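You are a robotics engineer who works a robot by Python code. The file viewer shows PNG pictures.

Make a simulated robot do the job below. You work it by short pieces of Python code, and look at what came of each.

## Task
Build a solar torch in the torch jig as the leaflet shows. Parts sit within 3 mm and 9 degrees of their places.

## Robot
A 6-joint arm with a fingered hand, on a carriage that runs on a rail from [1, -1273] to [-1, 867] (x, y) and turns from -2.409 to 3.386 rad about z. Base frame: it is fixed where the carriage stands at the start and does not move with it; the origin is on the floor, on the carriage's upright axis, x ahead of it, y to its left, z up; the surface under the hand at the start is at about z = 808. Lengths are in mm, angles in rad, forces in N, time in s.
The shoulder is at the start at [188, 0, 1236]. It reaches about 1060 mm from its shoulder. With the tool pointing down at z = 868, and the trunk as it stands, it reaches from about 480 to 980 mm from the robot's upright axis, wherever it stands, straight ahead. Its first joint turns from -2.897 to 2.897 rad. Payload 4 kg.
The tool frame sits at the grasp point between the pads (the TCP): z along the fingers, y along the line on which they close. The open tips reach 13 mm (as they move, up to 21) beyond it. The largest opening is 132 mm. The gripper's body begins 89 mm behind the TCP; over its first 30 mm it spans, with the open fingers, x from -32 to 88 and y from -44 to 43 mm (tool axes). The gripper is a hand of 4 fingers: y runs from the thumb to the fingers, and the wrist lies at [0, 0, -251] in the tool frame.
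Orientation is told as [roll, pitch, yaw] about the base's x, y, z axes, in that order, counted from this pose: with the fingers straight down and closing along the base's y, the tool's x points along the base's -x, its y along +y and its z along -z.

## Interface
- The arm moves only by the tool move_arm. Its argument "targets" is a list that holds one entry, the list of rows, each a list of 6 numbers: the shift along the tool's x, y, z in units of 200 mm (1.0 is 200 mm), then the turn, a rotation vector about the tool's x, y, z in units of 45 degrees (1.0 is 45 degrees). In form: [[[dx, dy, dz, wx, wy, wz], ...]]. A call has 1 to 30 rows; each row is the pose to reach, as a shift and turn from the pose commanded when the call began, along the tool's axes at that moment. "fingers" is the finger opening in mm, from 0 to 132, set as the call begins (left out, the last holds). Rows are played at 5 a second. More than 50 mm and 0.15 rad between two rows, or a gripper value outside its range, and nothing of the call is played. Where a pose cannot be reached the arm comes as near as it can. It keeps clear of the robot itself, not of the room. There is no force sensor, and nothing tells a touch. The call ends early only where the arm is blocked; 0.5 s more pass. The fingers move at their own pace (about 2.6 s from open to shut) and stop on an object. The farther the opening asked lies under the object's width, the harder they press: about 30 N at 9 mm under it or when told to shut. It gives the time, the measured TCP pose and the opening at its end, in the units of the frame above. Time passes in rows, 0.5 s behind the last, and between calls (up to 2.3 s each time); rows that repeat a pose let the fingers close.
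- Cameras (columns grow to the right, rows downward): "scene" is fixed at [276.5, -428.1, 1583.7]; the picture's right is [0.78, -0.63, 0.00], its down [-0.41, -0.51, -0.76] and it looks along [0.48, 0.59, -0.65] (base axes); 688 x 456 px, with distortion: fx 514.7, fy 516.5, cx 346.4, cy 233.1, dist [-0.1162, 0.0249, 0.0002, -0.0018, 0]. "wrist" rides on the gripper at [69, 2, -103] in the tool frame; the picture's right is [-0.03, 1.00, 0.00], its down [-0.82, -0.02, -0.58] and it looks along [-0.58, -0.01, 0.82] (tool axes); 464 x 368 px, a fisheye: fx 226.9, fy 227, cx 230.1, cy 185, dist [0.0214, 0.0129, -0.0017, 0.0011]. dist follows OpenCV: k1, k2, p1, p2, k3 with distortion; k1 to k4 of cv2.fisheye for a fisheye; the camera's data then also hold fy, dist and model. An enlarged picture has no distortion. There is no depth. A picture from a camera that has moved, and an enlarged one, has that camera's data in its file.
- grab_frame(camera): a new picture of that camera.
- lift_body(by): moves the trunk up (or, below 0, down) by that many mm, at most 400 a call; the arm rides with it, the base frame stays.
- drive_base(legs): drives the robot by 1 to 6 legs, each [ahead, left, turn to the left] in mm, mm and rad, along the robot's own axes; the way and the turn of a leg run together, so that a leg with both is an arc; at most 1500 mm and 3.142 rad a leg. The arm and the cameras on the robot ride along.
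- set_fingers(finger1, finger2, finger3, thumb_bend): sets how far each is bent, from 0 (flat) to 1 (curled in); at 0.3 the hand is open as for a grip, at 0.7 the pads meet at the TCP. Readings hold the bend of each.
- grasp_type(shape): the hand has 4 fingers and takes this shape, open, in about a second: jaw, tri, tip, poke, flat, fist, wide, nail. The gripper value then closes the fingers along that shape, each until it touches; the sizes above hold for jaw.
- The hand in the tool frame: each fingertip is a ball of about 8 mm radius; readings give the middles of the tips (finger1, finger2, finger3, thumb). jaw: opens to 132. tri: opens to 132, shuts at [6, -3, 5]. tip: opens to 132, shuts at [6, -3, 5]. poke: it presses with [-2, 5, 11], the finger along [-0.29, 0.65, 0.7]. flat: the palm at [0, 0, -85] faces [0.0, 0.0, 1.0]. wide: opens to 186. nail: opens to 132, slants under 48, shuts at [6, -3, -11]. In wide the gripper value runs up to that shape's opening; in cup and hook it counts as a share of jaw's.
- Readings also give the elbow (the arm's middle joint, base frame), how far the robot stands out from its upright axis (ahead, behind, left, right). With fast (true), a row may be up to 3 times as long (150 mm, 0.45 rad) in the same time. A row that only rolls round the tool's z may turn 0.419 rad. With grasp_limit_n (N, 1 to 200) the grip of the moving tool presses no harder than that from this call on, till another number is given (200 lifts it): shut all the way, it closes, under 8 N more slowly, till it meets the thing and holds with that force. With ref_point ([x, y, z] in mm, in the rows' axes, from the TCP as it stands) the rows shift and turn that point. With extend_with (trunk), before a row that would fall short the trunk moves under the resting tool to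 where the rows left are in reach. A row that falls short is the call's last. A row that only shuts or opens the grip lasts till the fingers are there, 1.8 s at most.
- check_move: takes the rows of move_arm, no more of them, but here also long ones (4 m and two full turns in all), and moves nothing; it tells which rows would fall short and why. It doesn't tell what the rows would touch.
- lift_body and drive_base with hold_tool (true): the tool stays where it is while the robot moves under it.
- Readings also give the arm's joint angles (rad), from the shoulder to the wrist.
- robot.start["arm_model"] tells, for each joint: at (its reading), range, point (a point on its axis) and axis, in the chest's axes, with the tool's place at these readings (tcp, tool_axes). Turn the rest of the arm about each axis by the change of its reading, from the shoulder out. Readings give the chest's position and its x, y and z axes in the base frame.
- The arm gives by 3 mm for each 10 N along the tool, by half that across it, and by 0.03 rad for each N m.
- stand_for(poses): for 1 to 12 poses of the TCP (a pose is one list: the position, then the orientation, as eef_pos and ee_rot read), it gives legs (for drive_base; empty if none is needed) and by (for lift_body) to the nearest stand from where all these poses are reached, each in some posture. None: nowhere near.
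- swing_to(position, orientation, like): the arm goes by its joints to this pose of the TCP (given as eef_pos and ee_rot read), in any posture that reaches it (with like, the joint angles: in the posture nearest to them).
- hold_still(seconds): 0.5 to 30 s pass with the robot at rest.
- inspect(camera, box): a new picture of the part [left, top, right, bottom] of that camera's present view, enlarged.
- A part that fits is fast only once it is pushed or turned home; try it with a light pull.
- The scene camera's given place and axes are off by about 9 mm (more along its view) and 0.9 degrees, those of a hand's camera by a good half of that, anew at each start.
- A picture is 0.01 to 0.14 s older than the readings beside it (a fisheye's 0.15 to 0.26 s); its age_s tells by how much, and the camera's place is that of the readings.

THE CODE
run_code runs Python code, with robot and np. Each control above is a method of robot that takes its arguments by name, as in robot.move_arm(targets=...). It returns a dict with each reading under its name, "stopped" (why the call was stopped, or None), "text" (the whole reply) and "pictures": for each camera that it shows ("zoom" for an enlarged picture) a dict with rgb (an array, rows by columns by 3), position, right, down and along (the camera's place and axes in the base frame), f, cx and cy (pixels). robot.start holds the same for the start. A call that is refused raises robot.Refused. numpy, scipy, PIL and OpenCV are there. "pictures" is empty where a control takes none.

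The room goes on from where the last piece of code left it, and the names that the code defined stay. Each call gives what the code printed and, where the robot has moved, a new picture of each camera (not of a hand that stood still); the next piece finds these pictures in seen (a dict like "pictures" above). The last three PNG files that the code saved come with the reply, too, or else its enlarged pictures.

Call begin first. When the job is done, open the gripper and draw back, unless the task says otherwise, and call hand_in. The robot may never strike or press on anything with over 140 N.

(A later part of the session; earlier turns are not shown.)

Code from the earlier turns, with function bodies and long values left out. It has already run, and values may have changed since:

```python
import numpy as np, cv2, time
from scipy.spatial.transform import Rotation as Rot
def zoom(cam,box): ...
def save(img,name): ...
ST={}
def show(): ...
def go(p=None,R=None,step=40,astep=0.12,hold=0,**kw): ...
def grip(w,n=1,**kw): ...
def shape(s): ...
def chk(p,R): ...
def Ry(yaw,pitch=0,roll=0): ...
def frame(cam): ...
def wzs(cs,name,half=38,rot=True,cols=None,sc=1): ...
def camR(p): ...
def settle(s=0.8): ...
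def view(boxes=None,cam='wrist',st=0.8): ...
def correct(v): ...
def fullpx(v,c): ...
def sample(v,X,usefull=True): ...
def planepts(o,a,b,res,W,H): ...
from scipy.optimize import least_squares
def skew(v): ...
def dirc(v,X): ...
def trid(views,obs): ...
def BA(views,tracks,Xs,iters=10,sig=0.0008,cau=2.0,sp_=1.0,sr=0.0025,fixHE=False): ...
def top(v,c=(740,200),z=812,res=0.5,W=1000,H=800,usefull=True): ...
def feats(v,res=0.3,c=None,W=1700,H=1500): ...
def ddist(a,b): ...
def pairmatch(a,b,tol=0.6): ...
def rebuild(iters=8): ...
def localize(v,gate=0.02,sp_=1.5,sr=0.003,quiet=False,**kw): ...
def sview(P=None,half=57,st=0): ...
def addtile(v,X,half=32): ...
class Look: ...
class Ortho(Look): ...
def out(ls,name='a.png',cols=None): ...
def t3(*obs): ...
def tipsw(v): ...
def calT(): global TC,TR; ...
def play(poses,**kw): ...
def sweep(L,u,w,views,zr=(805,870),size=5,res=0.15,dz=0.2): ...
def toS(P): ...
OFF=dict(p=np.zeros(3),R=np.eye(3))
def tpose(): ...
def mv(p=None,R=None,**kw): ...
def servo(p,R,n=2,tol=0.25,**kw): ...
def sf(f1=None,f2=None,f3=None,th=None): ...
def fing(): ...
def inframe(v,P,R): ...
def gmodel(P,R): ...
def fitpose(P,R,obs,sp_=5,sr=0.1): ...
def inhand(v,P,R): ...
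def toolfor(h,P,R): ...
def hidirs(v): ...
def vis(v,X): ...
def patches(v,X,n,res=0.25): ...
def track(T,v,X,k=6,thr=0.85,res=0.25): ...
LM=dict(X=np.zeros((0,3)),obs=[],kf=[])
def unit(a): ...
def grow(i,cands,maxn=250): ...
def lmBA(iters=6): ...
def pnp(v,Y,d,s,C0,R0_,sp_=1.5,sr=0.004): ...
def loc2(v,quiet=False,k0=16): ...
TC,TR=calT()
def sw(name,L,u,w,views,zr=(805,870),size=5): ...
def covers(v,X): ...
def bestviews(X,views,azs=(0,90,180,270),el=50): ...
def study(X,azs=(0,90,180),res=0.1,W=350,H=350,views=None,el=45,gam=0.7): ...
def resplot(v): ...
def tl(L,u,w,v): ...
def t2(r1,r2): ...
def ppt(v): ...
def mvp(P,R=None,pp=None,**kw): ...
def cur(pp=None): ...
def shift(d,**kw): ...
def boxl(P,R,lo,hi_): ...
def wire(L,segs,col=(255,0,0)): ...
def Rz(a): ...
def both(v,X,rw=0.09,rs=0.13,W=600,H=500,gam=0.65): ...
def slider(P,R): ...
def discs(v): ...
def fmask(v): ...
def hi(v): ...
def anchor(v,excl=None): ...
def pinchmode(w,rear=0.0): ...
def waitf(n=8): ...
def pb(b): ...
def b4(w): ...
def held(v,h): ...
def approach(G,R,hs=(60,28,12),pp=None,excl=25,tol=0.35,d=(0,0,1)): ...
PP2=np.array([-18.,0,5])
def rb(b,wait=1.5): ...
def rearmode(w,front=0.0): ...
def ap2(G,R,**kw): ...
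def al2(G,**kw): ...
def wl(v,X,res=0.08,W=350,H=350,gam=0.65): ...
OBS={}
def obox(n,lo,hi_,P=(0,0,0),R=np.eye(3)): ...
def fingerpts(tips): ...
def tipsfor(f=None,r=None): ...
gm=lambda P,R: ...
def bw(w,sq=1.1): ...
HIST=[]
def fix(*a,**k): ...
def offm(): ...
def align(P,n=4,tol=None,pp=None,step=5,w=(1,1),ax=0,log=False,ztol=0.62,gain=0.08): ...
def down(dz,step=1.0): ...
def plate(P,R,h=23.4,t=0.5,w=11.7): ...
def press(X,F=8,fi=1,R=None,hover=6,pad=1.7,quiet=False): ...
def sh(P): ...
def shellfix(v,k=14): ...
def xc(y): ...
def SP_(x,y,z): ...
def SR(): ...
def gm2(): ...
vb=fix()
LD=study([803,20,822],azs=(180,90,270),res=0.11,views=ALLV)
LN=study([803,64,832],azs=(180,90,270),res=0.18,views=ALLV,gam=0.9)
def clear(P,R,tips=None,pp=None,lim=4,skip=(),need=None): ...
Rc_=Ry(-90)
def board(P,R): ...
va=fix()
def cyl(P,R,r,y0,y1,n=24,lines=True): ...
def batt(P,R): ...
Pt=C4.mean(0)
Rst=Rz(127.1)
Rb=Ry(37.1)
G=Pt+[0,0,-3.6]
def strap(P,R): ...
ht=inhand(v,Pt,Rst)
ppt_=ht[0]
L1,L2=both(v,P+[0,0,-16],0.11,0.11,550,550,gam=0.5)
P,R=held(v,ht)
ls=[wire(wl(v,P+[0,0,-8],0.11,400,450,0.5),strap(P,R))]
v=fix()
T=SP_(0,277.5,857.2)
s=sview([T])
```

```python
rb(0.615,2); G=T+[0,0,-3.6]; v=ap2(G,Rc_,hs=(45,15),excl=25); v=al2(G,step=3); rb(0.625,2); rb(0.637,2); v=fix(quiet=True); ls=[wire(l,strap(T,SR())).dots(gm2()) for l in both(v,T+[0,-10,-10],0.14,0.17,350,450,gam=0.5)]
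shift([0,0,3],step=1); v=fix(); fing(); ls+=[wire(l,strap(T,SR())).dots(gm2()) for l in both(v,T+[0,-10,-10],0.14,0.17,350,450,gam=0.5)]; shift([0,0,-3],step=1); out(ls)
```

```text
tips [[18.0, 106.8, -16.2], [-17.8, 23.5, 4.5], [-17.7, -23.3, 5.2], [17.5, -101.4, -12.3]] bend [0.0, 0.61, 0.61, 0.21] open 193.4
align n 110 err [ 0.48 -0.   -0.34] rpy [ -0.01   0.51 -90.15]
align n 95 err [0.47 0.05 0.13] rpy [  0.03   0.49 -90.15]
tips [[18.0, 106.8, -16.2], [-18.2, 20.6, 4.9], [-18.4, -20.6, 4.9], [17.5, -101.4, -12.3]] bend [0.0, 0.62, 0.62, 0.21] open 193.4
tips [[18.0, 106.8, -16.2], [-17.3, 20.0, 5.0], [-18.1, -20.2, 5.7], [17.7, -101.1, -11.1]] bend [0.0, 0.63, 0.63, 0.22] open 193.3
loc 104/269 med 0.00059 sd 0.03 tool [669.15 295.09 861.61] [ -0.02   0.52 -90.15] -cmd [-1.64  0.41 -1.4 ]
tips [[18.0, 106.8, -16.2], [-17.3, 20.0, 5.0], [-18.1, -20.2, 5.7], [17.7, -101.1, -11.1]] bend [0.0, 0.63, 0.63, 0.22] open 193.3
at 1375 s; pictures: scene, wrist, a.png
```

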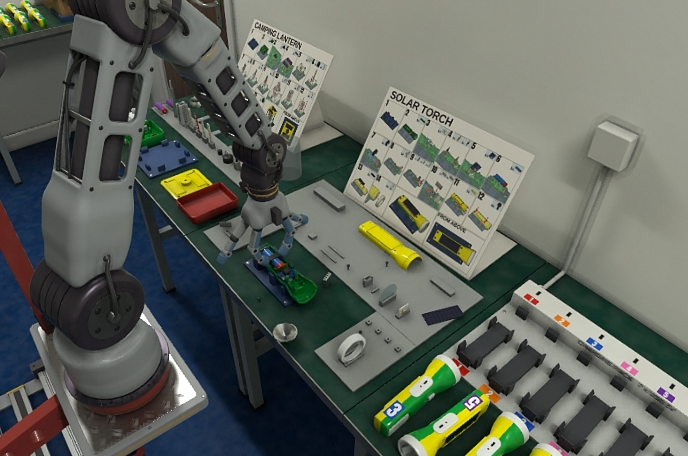

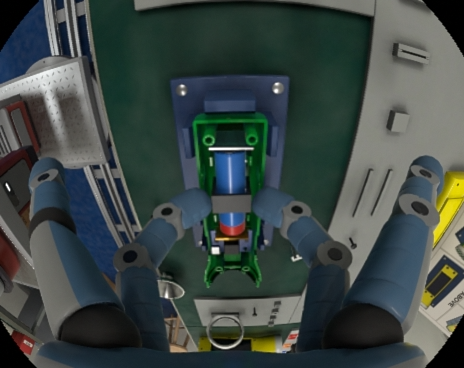

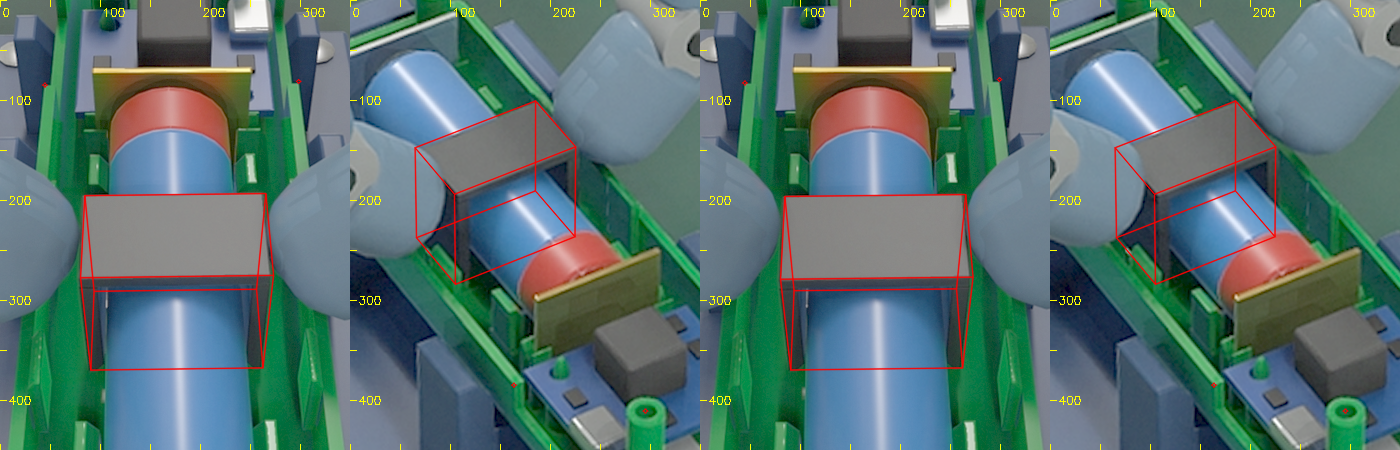

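```python
libR=r'''
def press2(X,F=12,pp=None,hover=6,w=(1,1),drop=6.5):
    """press with the rear pair's two tips, astride X"""
    pp=PP2 if pp is None else pp; X=np.array(X,float); v=align(X+[0,0,drop+hover],pp=pp,n=3,step=4,w=w); c=ST['cp'].copy(); o=dict(OFF); n=len(HIST)
    down(cur(pp)[2]-X[2]-drop+0.3*F,step=1.5); v=fix(quiet=True); print('pressed: top at %.1f, give %.1f mm'%(cur(pp)[2]-drop,v['tp'][2]-v['cp'][2]-o['p'][2]),'xy',cur(pp)[:2]-X[:2])
    go(c,step=2); OFF.update(o); del HIST[n:]; return v
'''
exec(libR); open('lib.py','a').write(libR)
obox('sh_strap',(657,270.3,836),(681,284,857.2))
rb(0.62,2.5); shift([0,0,22],step=3); rb(0.695,3)
v=press2(SP_(0,243.8,855.0),13,w=(1,2)); shift([0,0,8]); v=press2(SP_(0,313.6,855.0),13,w=(1,2)); shift([0,0,8]); rb(0.655,2); v=press(SP_(0,257,854.0),13); shift([0,0,8]); v=press(SP_(0,228.9,853.05),15); shift([0,0,20],step=6)
mv([669.5,215,895],Rc_); v=fix(); shellfix(v); mv([760,280,900],Ry(-135)); s=sview([SP_(0,280,845),SP_(0,225,845)]); L=Look(s,SP_(0,265,845),0.13,1000,700,gam=0.6)
for w_ in (batt(SP_(0,278,845.2),SR()),plate(SP_(0,243.8,855),SR(),10),plate(SP_(0,313.8,855),SR(),10),board(SP_(0,228.1,843.8),SR())): wire(L,w_)
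out([L.dots(gm2())])
```

```text
tips [[18.0, 106.8, -16.2], [-18.9, 21.4, 4.4], [-17.1, -21.0, 5.6], [17.7, -101.1, -11.1]] bend [0.0, 0.62, 0.62, 0.22] open 193.3
tips [[18.0, 106.8, -16.2], [-17.4, 9.6, 4.5], [-18.1, -10.2, 4.9], [18.3, -100.7, -12.4]] bend [0.0, 0.69, 0.69, 0.25] open 193.3
align n 108 err [0.59 0.1  0.33] rpy [  0.02   0.43 -90.12]
pressed: top at 854.8, give 3.4 mm xy [ 1.29 -0.06]
align n 65 err [-0.58 -0.02  0.26] rpy [  0.03   0.51 -90.12]
pressed: top at 855.2, give 4.0 mm xy [-1.29 -0.07]
tips [[18.0, 106.8, -16.2], [-17.7, 17.3, 4.5], [-18.1, -16.5, 5.6], [18.2, -100.7, -11.2]] bend [0.0, 0.65, 0.65, 0.23] open 193.2
align n 61 err [-0.14 -0.07 -0.05] rpy [  0.03   0.35 -90.13]
pressed: top at 852.1, give 1.9 mm
align n 75 err [-0.15  0.18  0.15] rpy [ -0.     0.43 -90.11]
pressed: top at 853.0, give 4.2 mm
loc 163/333 med 0.00048 sd 0.03 tool [668.26 214.77 894.52] [  0.11  -0.3  -90.1 ] -cmd [-2.19  0.47 -1.9 ]
shell n 20 shift [ 0.97 -0.1 ] yaw 0.27 med 0.04
at 1433 s; pictures: scene, wrist, a.png
```

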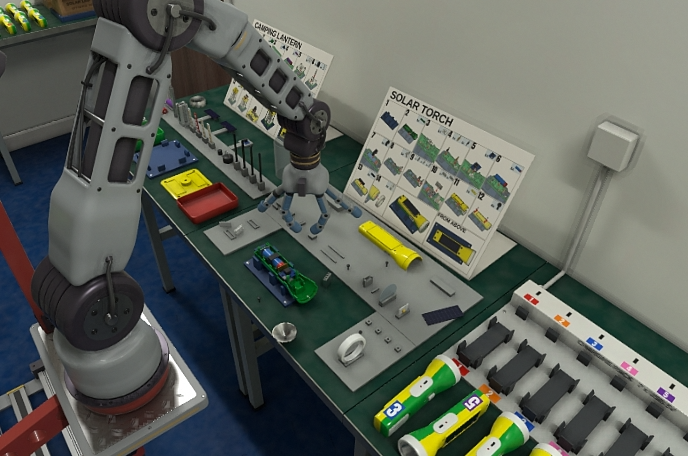

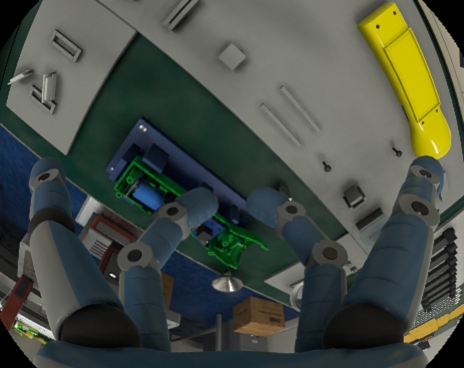

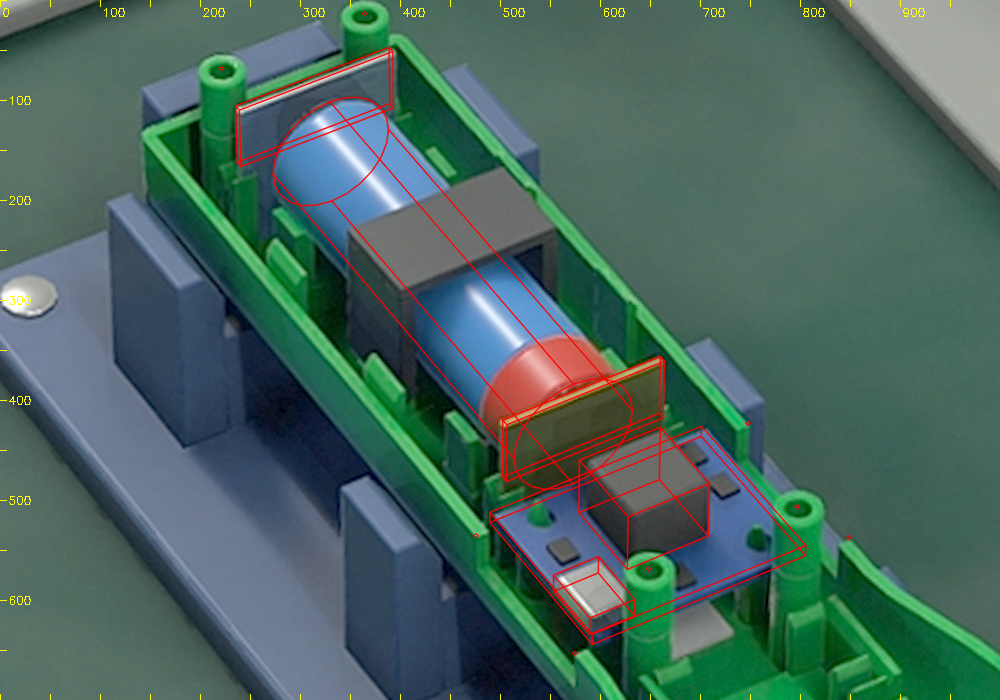

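```python
X0=np.array([600,103,825.]); shape('jaw'); mv([690,150,900],Ry(-90)); vs=[]
for p,yaw in (([605,40,895],-90),([605,130,895],-90),([640,103,895],-180)):
    mv(p,Ry(yaw)); v=fix(); addtile(v,X0,55); vs.append(v)
mv([760,200,900],Ry(-135)); s=sview([X0])
A=Ortho(vs[0],X0,0.13,460,460,gam=0.9); B=Look(vs[1],X0,0.13,460,460,gam=0.9); C=Look(vs[2],X0,0.13,460,460,gam=0.9); D=Look(s,X0,0.13,460,460,gam=0.9); out([A,B,C,D],cols=2); print([x['C'] for x in vs])
```

```text
loc 72/189 med 0.00053 sd 0.13 tool [607.48  41.34 896.52] [ -0.32  -0.01 -89.91] -cmd [ 0.29  1.81 -0.38]
loc 100/348 med 0.00068 sd 0.06 tool [604.45 129.32 894.22] [  0.34   0.16 -90.  ] -cmd [-0.26  1.12 -1.16]
loc 122/297 med 0.00036 sd 0.05 tool [639.77 103.73 894.41] [   0.08    0.11 -179.96] -cmd [-0.49  1.86 -1.75]
[array([608.82, 111.25, 998.82]), array([604.72, 198.92, 996.74]), array([709.46, 103.05, 996.87])]
at 1446 s; pictures: scene, wrist, a.png
```

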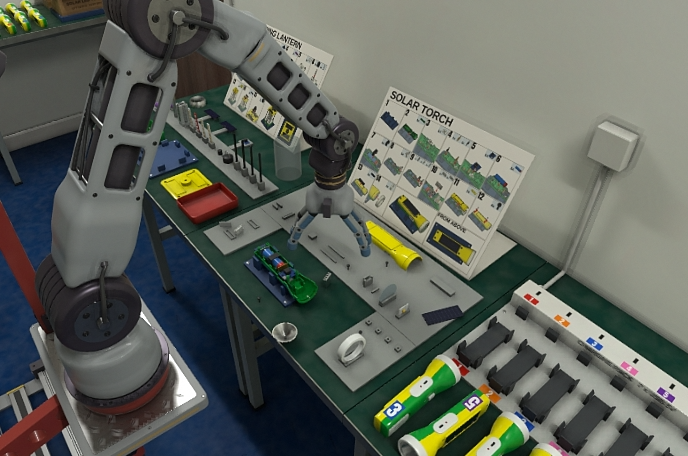

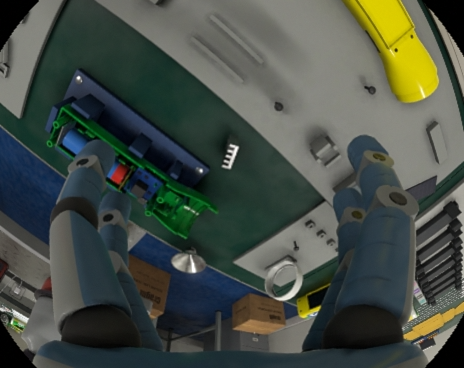

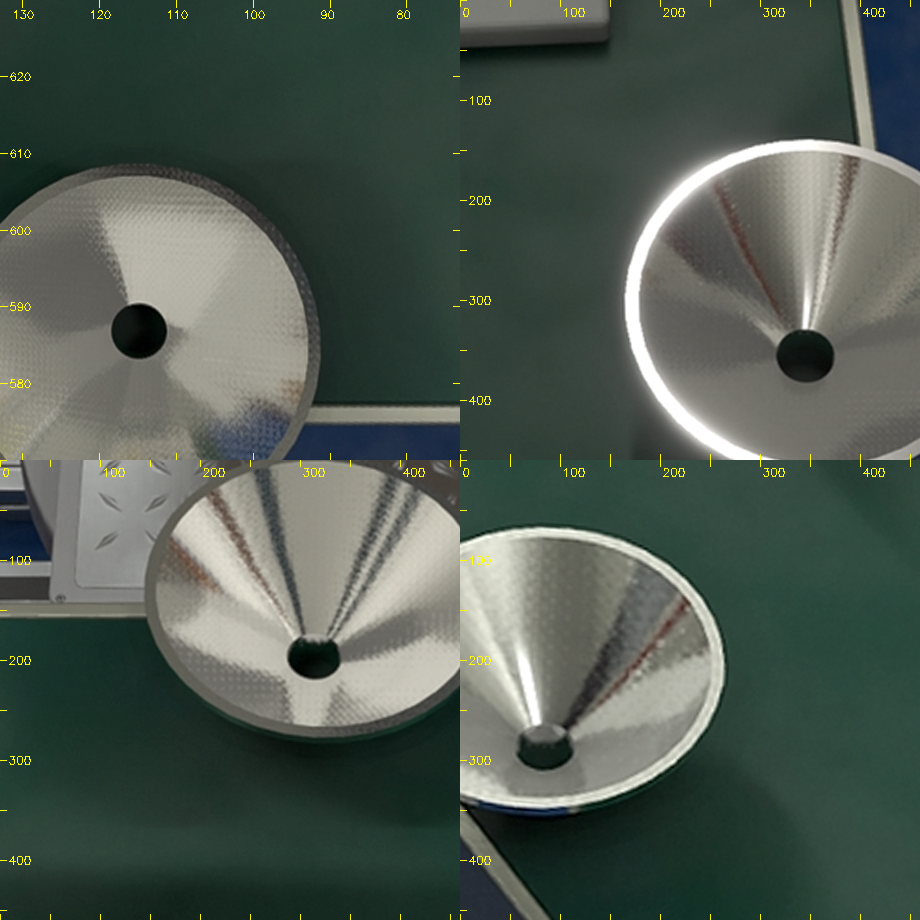

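```python
pts=[(A,135,164),(A,321,348),(A,291,447),(A,266,215),(A,30,194),(B,347,139),(B,165,302),(B,215,190),(B,215,415),(C,145,135),(C,315,275),(C,190,45),(C,195,235),(D,80,67),(D,264,200),(D,210,105),(D,85,349)]
f=lambda x:[np.linalg.norm(L.on(u,w,x[2])[:2]-x[:2])-x[3] for L,u,w in pts]
o=least_squares(f,[585,115,828,23.5],loss='soft_l1',f_scale=0.2); print(o.x,o.fun.round(2)); Pr=o.x[:3].copy()
print(t3((A,139,331),(B,345,356),(C,314,197)),np.linalg.norm(A.on(139,303,806)-A.on(139,359,806)))
cand=[v for v in LM['kf']+[va,vb] if v['cam']=='wrist' and 'hm' in v and covers(v,Pr+[0,0,-12])]
cand.sort(key=lambda v:(v['C'][2]-815)/np.linalg.norm(v['C'][:2]-Pr[:2])+np.linalg.norm(v['C']-Pr)/600)
out([Look(v,Pr+[0,0,-12],0.16,350,300,gam=0.6) for v in cand[:4]]); print([(v['C']-Pr).round() for v in cand[:4]])
```

```text
[585.08 114.97 827.37  23.55] [-0.11  0.04  0.01  0.1   0.37  0.11 -0.   -0.07 -0.31 -0.26 -0.3  -1.24  0.25  0.06 -0.04  0.13  0.27]
(array([584.98, 115.06, 810.16]), array([0.05, 0.04, 0.05])) 8.075761745679074
[array([ 92., 211., 131.]), array([ 93., 211., 149.]), array([274.,  65., 169.]), array([263., -63., 170.])]
at 1446 s; pictures: a.png
```

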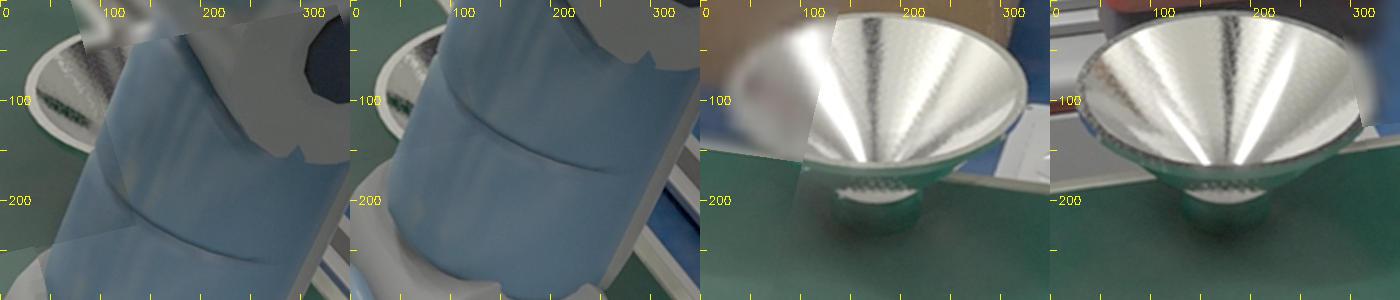

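```python
OBS.pop('strap'); Rp=Ry(-180,-45); print(Rp.round(2)); Rq=Ry(-90,45); print(Rq.round(2))
pq=np.array([18,0,4.]); G=Pr+[4,0,-1]; 
clear(G,Rp,tipsfor(58,58),pq,skip=('reflector',),lim=15,need=2); clear(SP_(0,165.2,851.6),Rq,tipsfor(47,47),pq,lim=4)
mv([700,115,920],Ry(-180),fingers=58); print(chk(G-Rp@pq,Rp)); print(chk(SP_(0,165.2,851.6)-Rq@pq,Rq))
```

```text
[[ 0.71  0.   -0.71]
 [ 0.   -1.   -0.  ]
 [-0.71  0.   -0.71]]
[[-0.    1.   -0.  ]
 [ 0.71  0.    0.71]
 [ 0.71  0.   -0.71]]
clear: ['table-f1tip 14.3', 'sh_wallH--thmid 13.3', 'sh_neck--thmid 14.8']
clear: ['sh_wallH+-f1tip 0.0', 'sh_neck+-f1tip 0.7', 'sh_wallH--thtip -1.3', 'sh_neck--thtip -1.3', 'reflector-f3tip -5.7']
every row is in reach
fingertips at the last pose, as now bent (base frame): [[588.0, 81.0, 824.0], [562.0, 81.0, 850.0], [562.0, 153.0, 850.0], [587.0, 155.0, 824.0]]
every row is in reach
fingertips at the last pose, as now bent (base frame): [[705.0, 168.0, 849.0], [705.0, 143.0, 824.0], [633.0, 142.0, 824.0], [631.0, 168.0, 849.0]]
at 1448 s; pictures: scene, wrist
```

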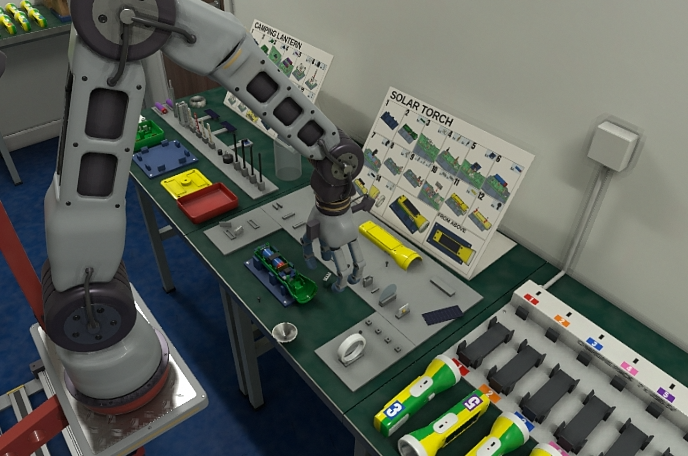

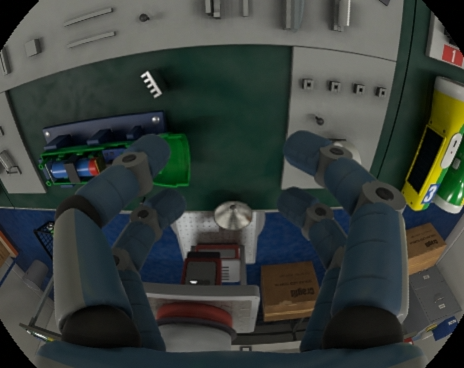

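```python
import os
sv=sview([Pr, SP_(0,200,845)])
save(cv2.resize(sv['full']['rgb'],None,fx=2,fy=2,interpolation=cv2.INTER_CUBIC),'a.png')
out([Look(sv,Pr,0.15,600,500),Look(sv,SP_(0,200,845),0.2,600,500)],'b.png')
show(); fing(); print(G,Pr,pq); print(OFF)
print(os.listdir('pics')[:20],len(os.listdir('pics')))
```

```text
t 1447.9 pos [698.7, 115.5, 920.6] rot [-0.001, -0.005, 3.135] open 58.6 cmd [700.49 113.14 921.75] [-0.002, 0.0, 3.138] j [0.206, 0.248, 0.0, 2.217, -0.002, 0.682, 1.368]
tips [[18.2, 35.8, 4.5], [-18.3, 36.3, 4.9], [-18.5, -37.0, 4.5], [18.4, -37.9, 4.8]] bend [0.53, 0.53, 0.53, 0.52] open 58.6
[589.08 114.97 826.37] [585.08 114.97 827.37] [18.  0.  4.]
{'p': array([-0.49,  1.86, -1.75]), 'R': array([[ 1., -0.,  0.],
       [ 0.,  1.,  0.],
       [-0., -0.,  1.]])}
['4352_zoom.png', '1353_scene.png', '1779_zoom.png', '1115_zoom.png', '011_zoom.png', '3367_zoom.json', '3016_scene.png', '1131_zoom.json', '1313_zoom.json', '3137_wrist.png', '1404_wrist.json', '4038_zoom.png', '4885_zoom.png', '3566_zoom.png', '2845_zoom.png', '220_scene.json', '3522_zoom.json', '5835_zoom.json', '5816_wrist.json', '2050_zoom.png'] 10860
at 1448 s; pictures: a.png, b.png
```

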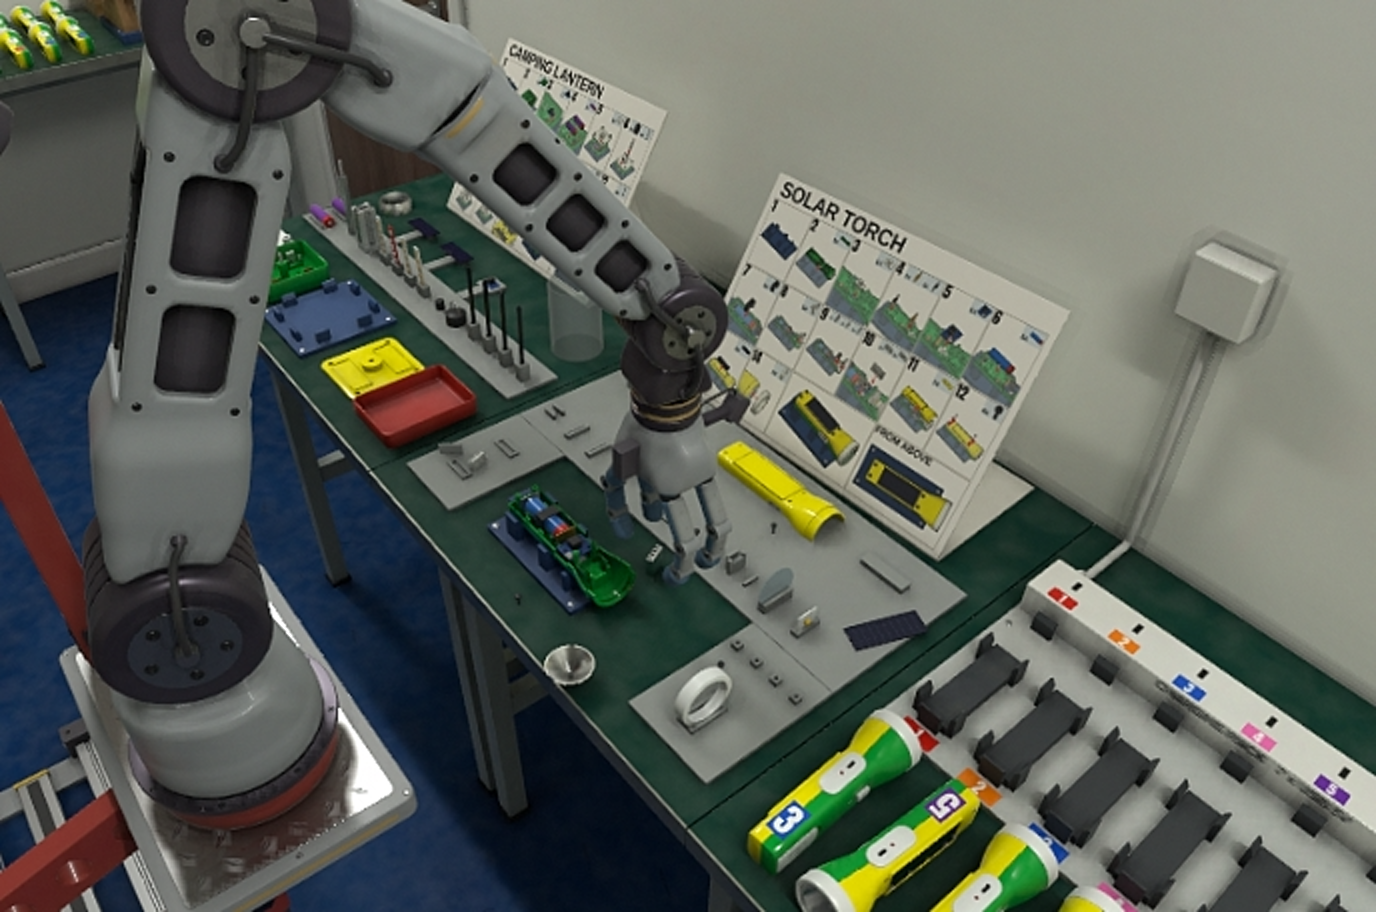

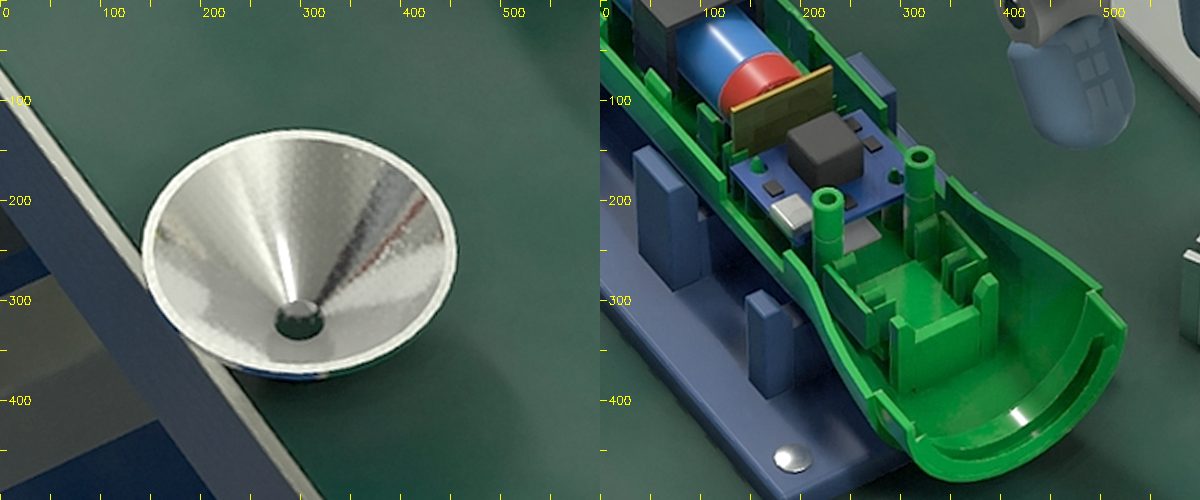

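```python
z1=zoom('scene',[365,135,445,215]); z2=zoom('scene',[410,150,490,230]); z3=zoom('scene',[380,185,490,280])
save(z1['rgb'],'a.png'); save(z2['rgb'],'b.png'); save(z3['rgb'],'c.png')
print(len(LD) if hasattr(LD,'__len__') else LD, type(LN))
```

```text
4 <class 'list'>
at 1448 s; pictures: a.png, b.png, c.png
```

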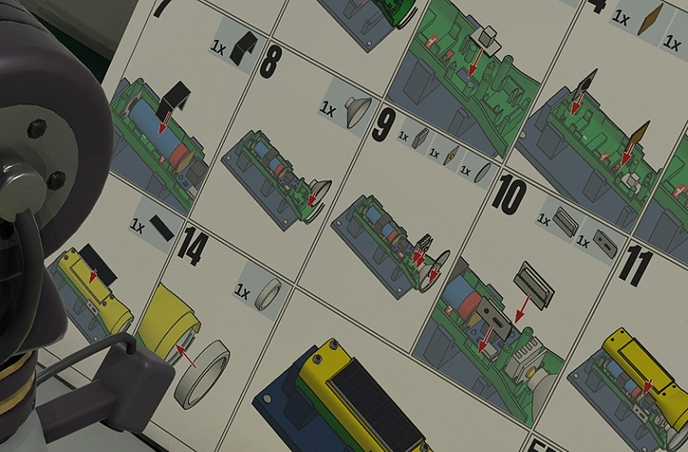

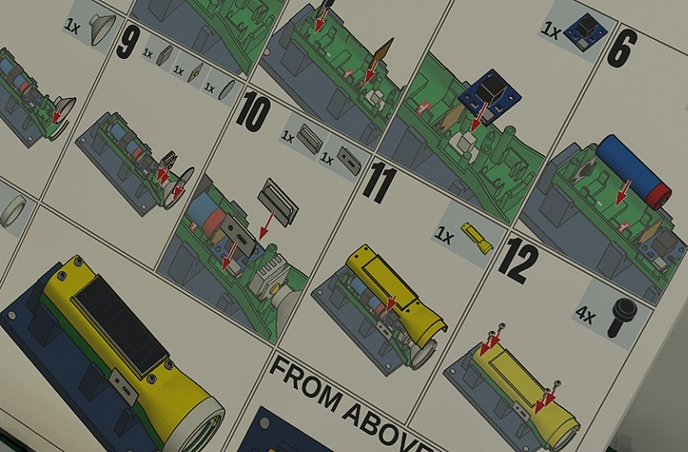

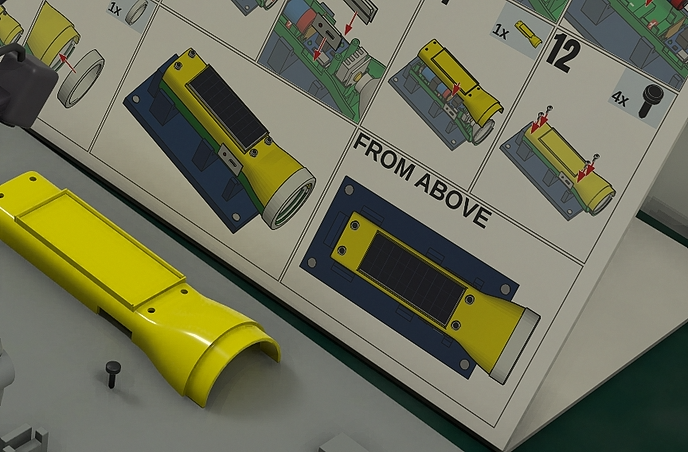

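```python
print('tool z pick',Rp[:,2],'tool x',Rp[:,0],'place z',Rq[:,2]); M=Rq@Rp.T; print('axis up ->',M@[0,0,1],' +x ->',M@[1,0,0])
v=fix()
print(cur(pq))
Hh=G+[35,0,50]
clear(Hh,Rp,pp=pq); clear(G,Rp,pp=pq,skip=('reflector',),lim=8)
mvp(G+[70,0,80],Rp,pp=pq,step=25); v=fix(); show()
mvp(Hh,Rp,pp=pq,step=20); v=fix(); show()
```

```text
tool z pick [-0.71 -0.   -0.71] tool x [ 0.71  0.   -0.71] place z [-0.    0.71 -0.71]
axis up -> [ 0. -1. -0.]  +x -> [ 0. -0.  1.]
loc 144/405 med 0.00057 sd 0.06 tool [698.64 115.63 920.13] [  0.02  -0.35 179.8 ] -cmd [-1.85  2.48 -1.62]
[716.62 115.56 916.02]
clear: ok
clear: ok
loc 17/101 med 0.00054 sd 0.16 tool [647.45 114.95 922.12] [  -0.56  -44.68 -179.61] -cmd [-3.59  2.46 -1.43]
t 1451.3 pos [649.9, 115.5, 921.6] rot [-0.01, -0.782, -3.135] open 58.2 cmd [651.03 112.49 923.55] [-0.003, -0.779, -3.14] j [0.161, 0.588, 0.0, 1.881, -0.11, 1.449, 1.464]
loc 2/44 med 0.00114 sd 1.65 tool [614.6  114.93 891.75] [  -0.06  -45.07 -179.98] -cmd [-3.16  2.41 -1.61]
WEAK FIX
t 1453.1 pos [616.1, 115.6, 891.0] rot [0.002, -0.788, 3.141] open 58.2 cmd [617.77 112.52 893.36] [0.007, -0.785, 3.136] j [0.168, 0.593, 0.0, 1.993, -0.124, 1.337, 1.48]
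at 1453 s; pictures: scene, wrist, 6674_zoom.png, 6675_zoom.png, 6676_zoom.png
```

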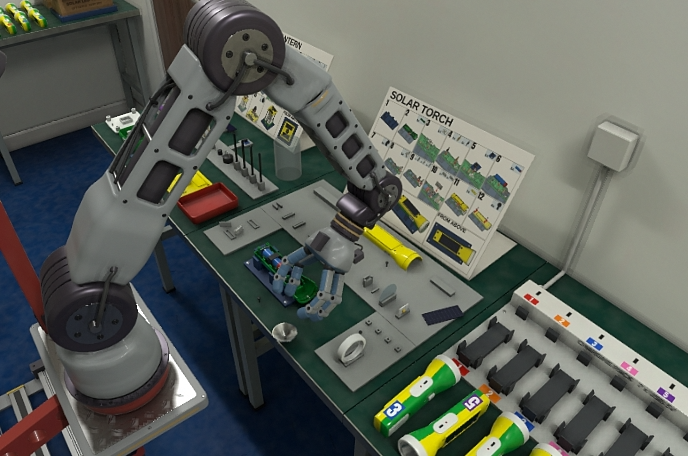

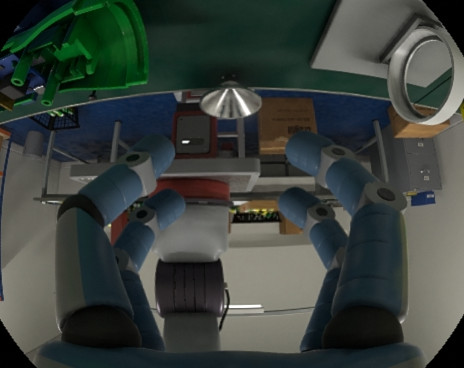

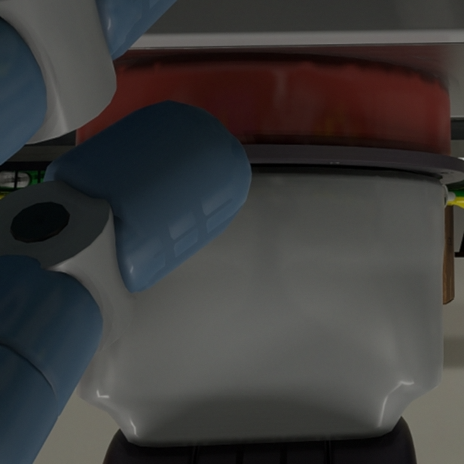

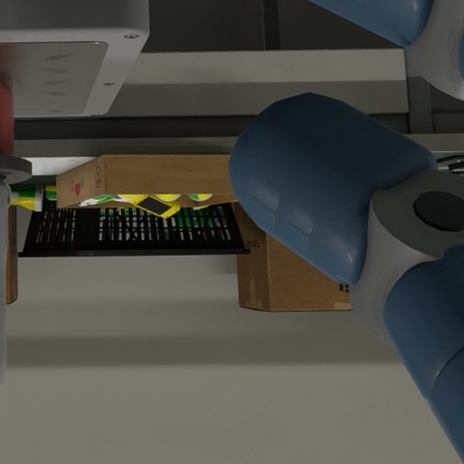

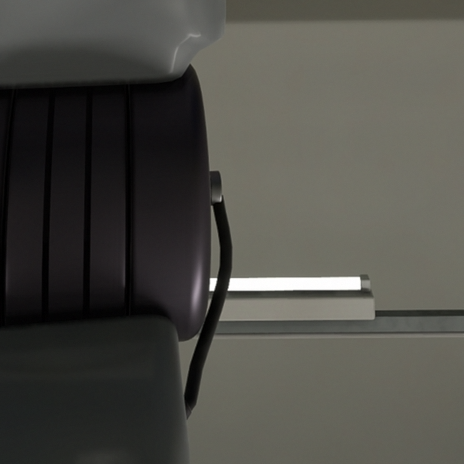

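```python
libS='''
def nov(st=0.8):
    """a wrist view posed by the command and the last offset"""
    v=view([],st=st); v['tp'],v['tR']=tpose(); v['Rc']=v['tR']@TR; v['C']=v['tp']+v['tR']@TC; return v
Rup=np.array([[1.,0,0],[0,0,1],[0,-1,0]])   # part y axis (mouth = -y) -> mouth up
def refl(P,R): return cyl(P,R,23.55,0,0,48,False)[:1]+cyl(P,R,7.25,17,24,24,False)
'''
exec(libS); open('lib.py','a').write(libS)
print(Rup@[0,-1,0])
v=nov(); A,B=both(v,Pr-[0,0,5],0.1,0.13)
wire(A,refl(Pr,Rup)); wire(B,refl(Pr,Rup)); out([A,B])
```

```text
[0. 0. 1.]
at 1454 s; pictures: scene, wrist, a.png
```

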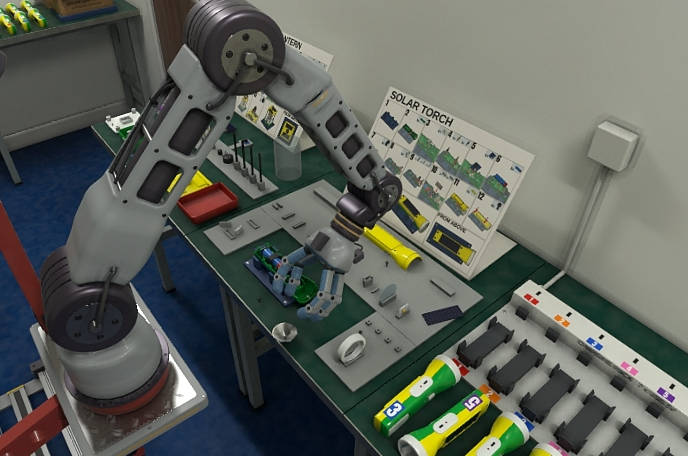

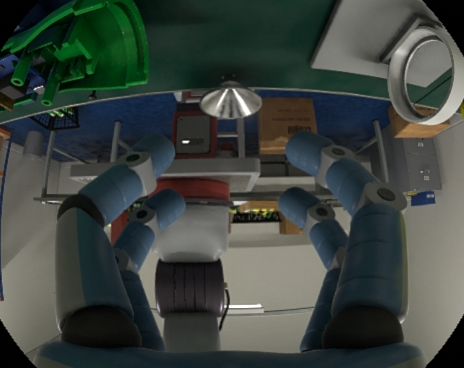

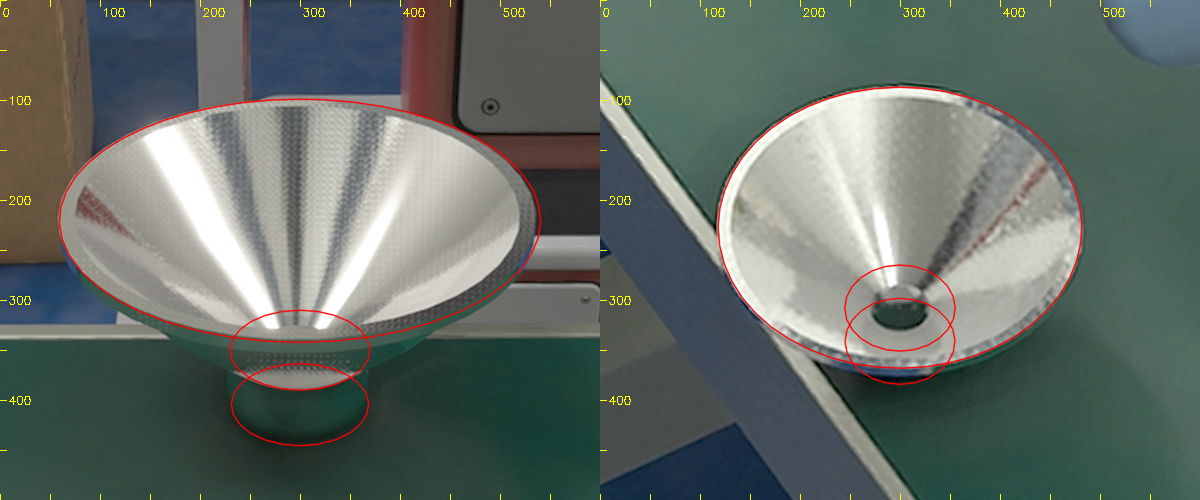

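```python
mvp(G+[8,0,16],Rp,pp=pq,step=10)
v=nov(); A,B=both(v,Pr-[0,0,3],0.13,0.16)
for L in (A,B): wire(L,refl(Pr,Rup)); L.ball(tipsw(v)[[0,3]],8,(0,255,255))
out([A,B]); show(); fing(); print(cur(pq)-G)
```

```text
t 1456.0 pos [590.9, 114.7, 857.4] rot [0.002, -0.788, 3.141] open 58.2 cmd [590.77 112.52 859.36] [0.007, -0.785, 3.136] j [0.178, 0.625, 0.0, 2.08, -0.136, 1.22, 1.491]
tips [[18.1, 37.2, 5.8], [-18.3, 36.3, 4.9], [-18.4, -36.8, 4.4], [18.2, -36.3, 5.0]] bend [0.53, 0.53, 0.53, 0.52] open 58.2
[ 8.  0. 16.]
at 1456 s; pictures: scene, wrist, a.png
```

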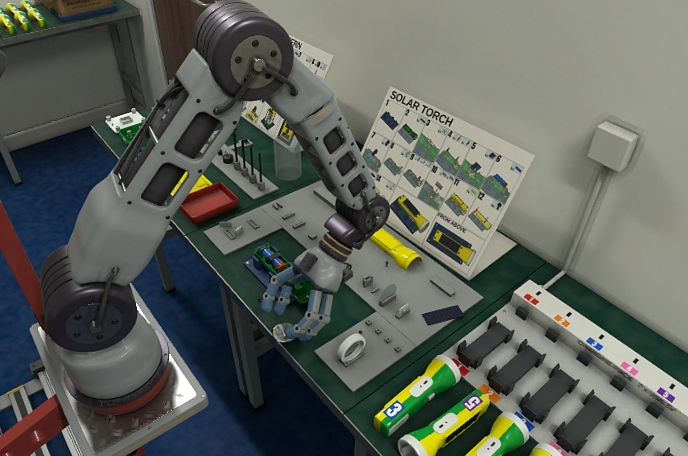

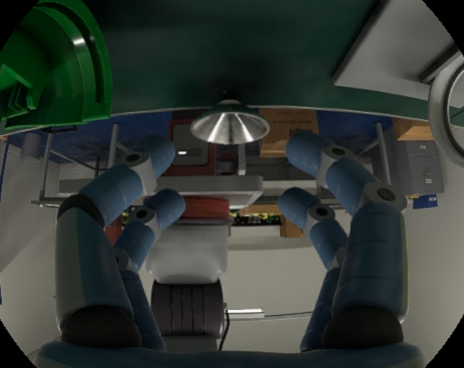

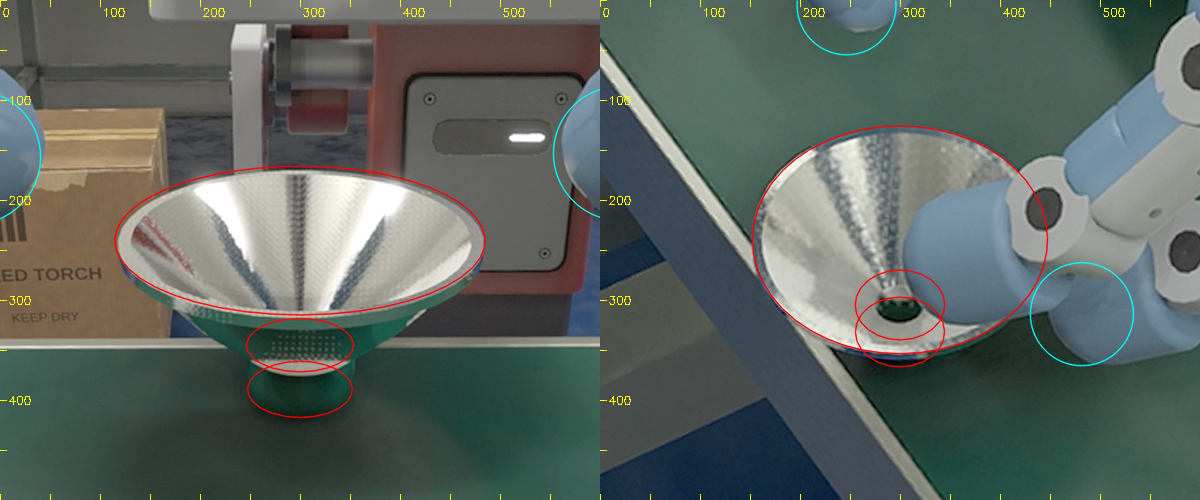

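```python
mvp(G+[0,0,-0.3],Rp,pp=pq,step=3); grip(50,5,grasp_limit_n=5)
v=nov(); A,B=both(v,Pr-[0,0,3],0.13,0.16)
for L in (A,B): wire(L,refl(Pr,Rup)); L.ball(tipsw(v)[[0,3]],8,(0,255,255))
out([A,B]); show(); fing(); print(cur(pq)-G)
```

```text
t 1460.1 pos [581.7, 114.7, 841.1] rot [0.002, -0.788, 3.141] open 50.3 cmd [582.77 112.52 843.06] [0.007, -0.785, 3.136] j [0.183, 0.651, 0.0, 2.103, -0.141, 1.169, 1.496]
tips [[18.4, 33.2, 4.7], [-18.3, 32.7, 5.6], [-18.2, -32.8, 5.6], [16.9, -33.5, 4.8]] bend [0.55, 0.55, 0.55, 0.55] open 50.3
[ 0.   0.  -0.3]
at 1460 s; pictures: scene, wrist, a.png
```

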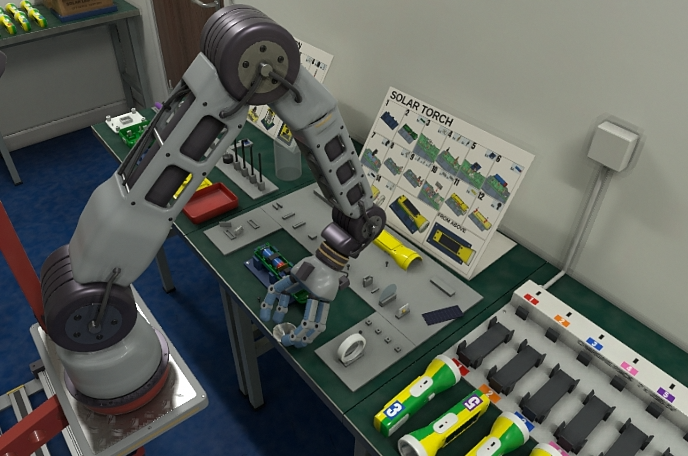

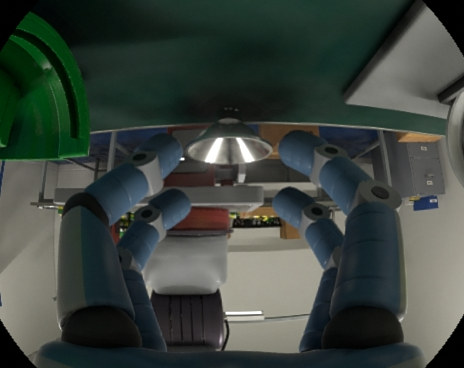

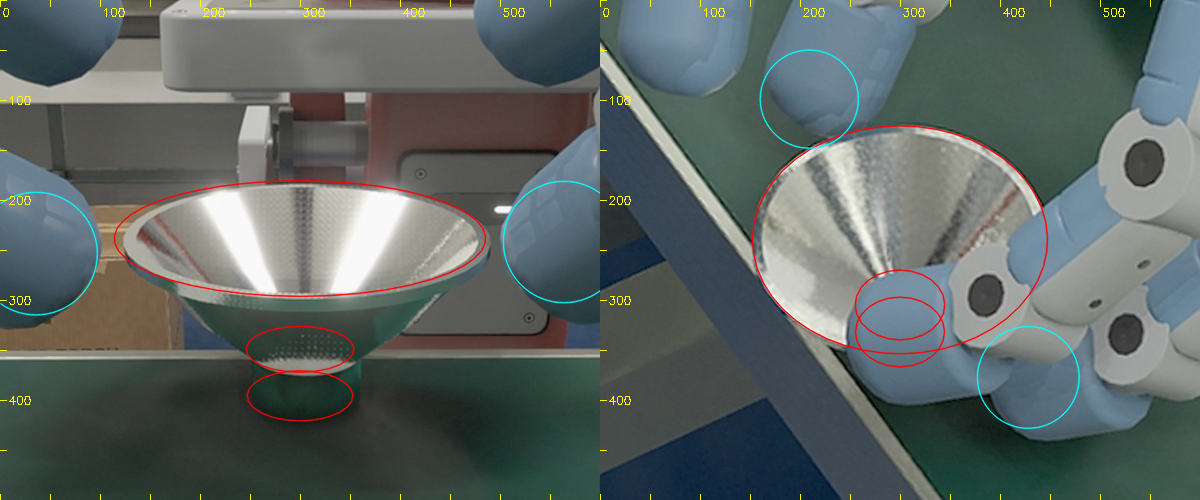

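```python
shift([0,0.75,0]); v=nov(); A=wl(v,Pr-[0,0,3],0.13,600,400); wire(A,refl(Pr,Rup)); A.ball(tipsw(v)[[0,3]],8,(0,255,255)); show()
grip(46,5); v=nov(); B=wl(v,Pr-[0,0,3],0.13,600,400); wire(B,refl(Pr,Rup)); fing()
out([A,B])
```

```text
t 1461.3 pos [583.1, 113.5, 841.8] rot [0.0, -0.786, 3.142] open 50.3 cmd [582.77 113.27 843.06] [0.007, -0.785, 3.136] j [0.182, 0.651, 0.0, 2.101, -0.14, 1.171, 1.496]
tips [[18.2, 31.0, 5.1], [-17.8, 31.1, 5.5], [-18.0, -30.7, 4.8], [17.9, -30.3, 6.3]] bend [0.56, 0.56, 0.56, 0.57] open 44.4
at 1464 s; pictures: scene, wrist, a.png
```

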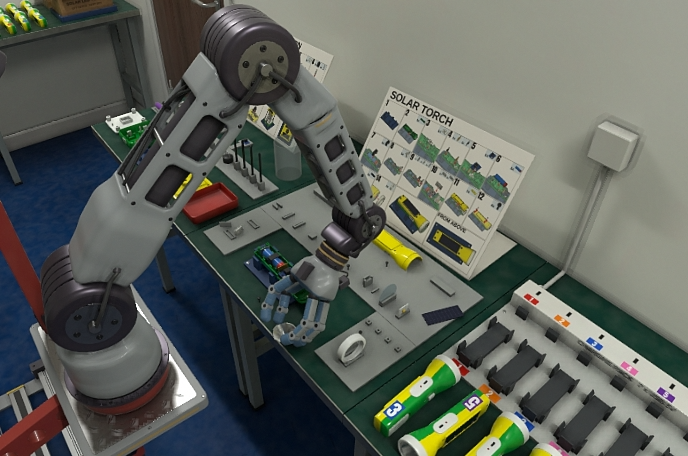

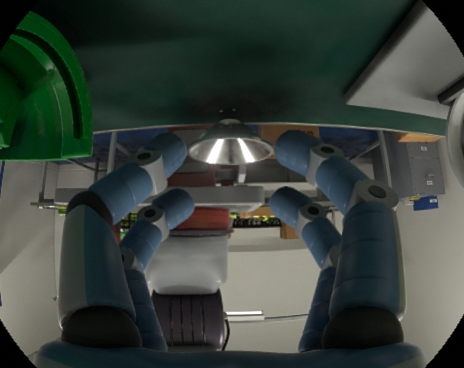

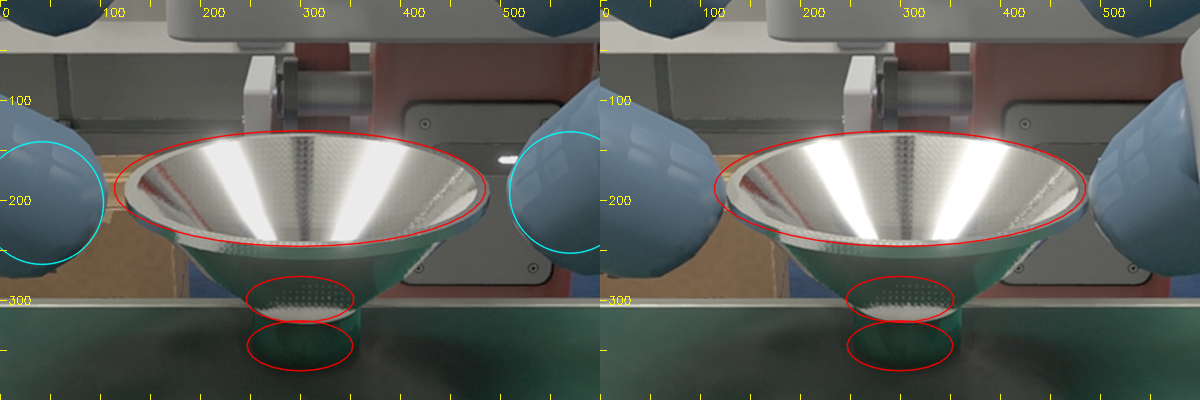

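```python
Ls=[wl(v,Pr+[0,sg*22,-1],0.03,450,400) for sg in (-1,1)]
s_=sview([Pr]); Ls.append(Look(s_,Pr+[0,8,0],0.1,500,400))
for L in Ls: wire(L,refl(Pr,Rup)+cyl(Pr,Rup,23.55,2,2,48,False)[:1])
Ls[2].ball(tipsw(v)[[0,3]],8,(0,255,255))
out(Ls); print(v['C']-Pr, tipsw(v)-Pr)
```

```text
[115.87  -0.13  37.2 ] [[  3.36 -30.25  -2.22]
 [-22.38 -30.35  22.95]
 [-22.02  31.45  23.59]
 [  2.3   31.05  -2.86]]
at 1464 s; pictures: a.png
```

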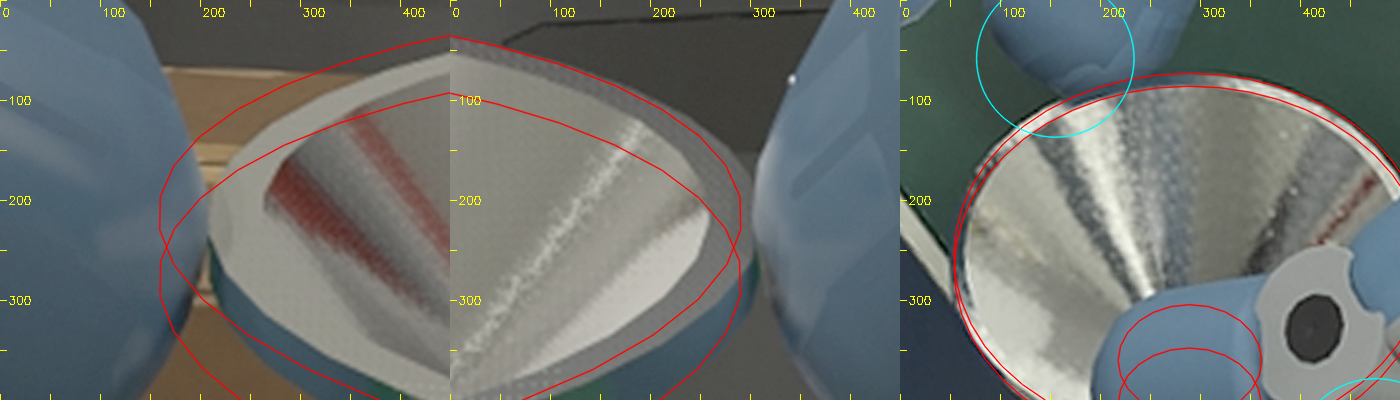

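```python
grip(51,4); shift([-1.4,0,0]); grip(46,5)
v=nov(); Ls=[wl(v,Pr+[0,sg*22,-1],0.03,450,400) for sg in (-1,1)]
s_=sview([Pr]); Ls.append(Look(s_,Pr+[0,8,0],0.1,500,400))
for L in Ls: wire(L,refl(Pr,Rup))
Ls[2].ball(tipsw(v)[[0,3]],8,(0,255,255))
out(Ls); print(v['C']-Pr, tipsw(v)-Pr); fing(); show()
```

```text
[114.47  -0.13  37.2 ] [[  1.96 -30.65  -1.51]
 [-24.13 -30.65  24.16]
 [-23.56  31.55  23.73]
 [  1.33  31.25  -2.15]]
tips [[17.7, 31.4, 4.6], [-18.9, 31.4, 4.9], [-18.2, -30.8, 4.8], [17.7, -30.5, 5.5]] bend [0.56, 0.56, 0.56, 0.56] open 46.3
t 1467.4 pos [580.2, 115.8, 841.5] rot [0.0, -0.789, 3.142] open 46.3 cmd [581.37 113.27 843.06] [0.007, -0.785, 3.136] j [0.182, 0.646, 0.0, 2.108, -0.14, 1.169, 1.496]
at 1467 s; pictures: scene, wrist, a.png
```

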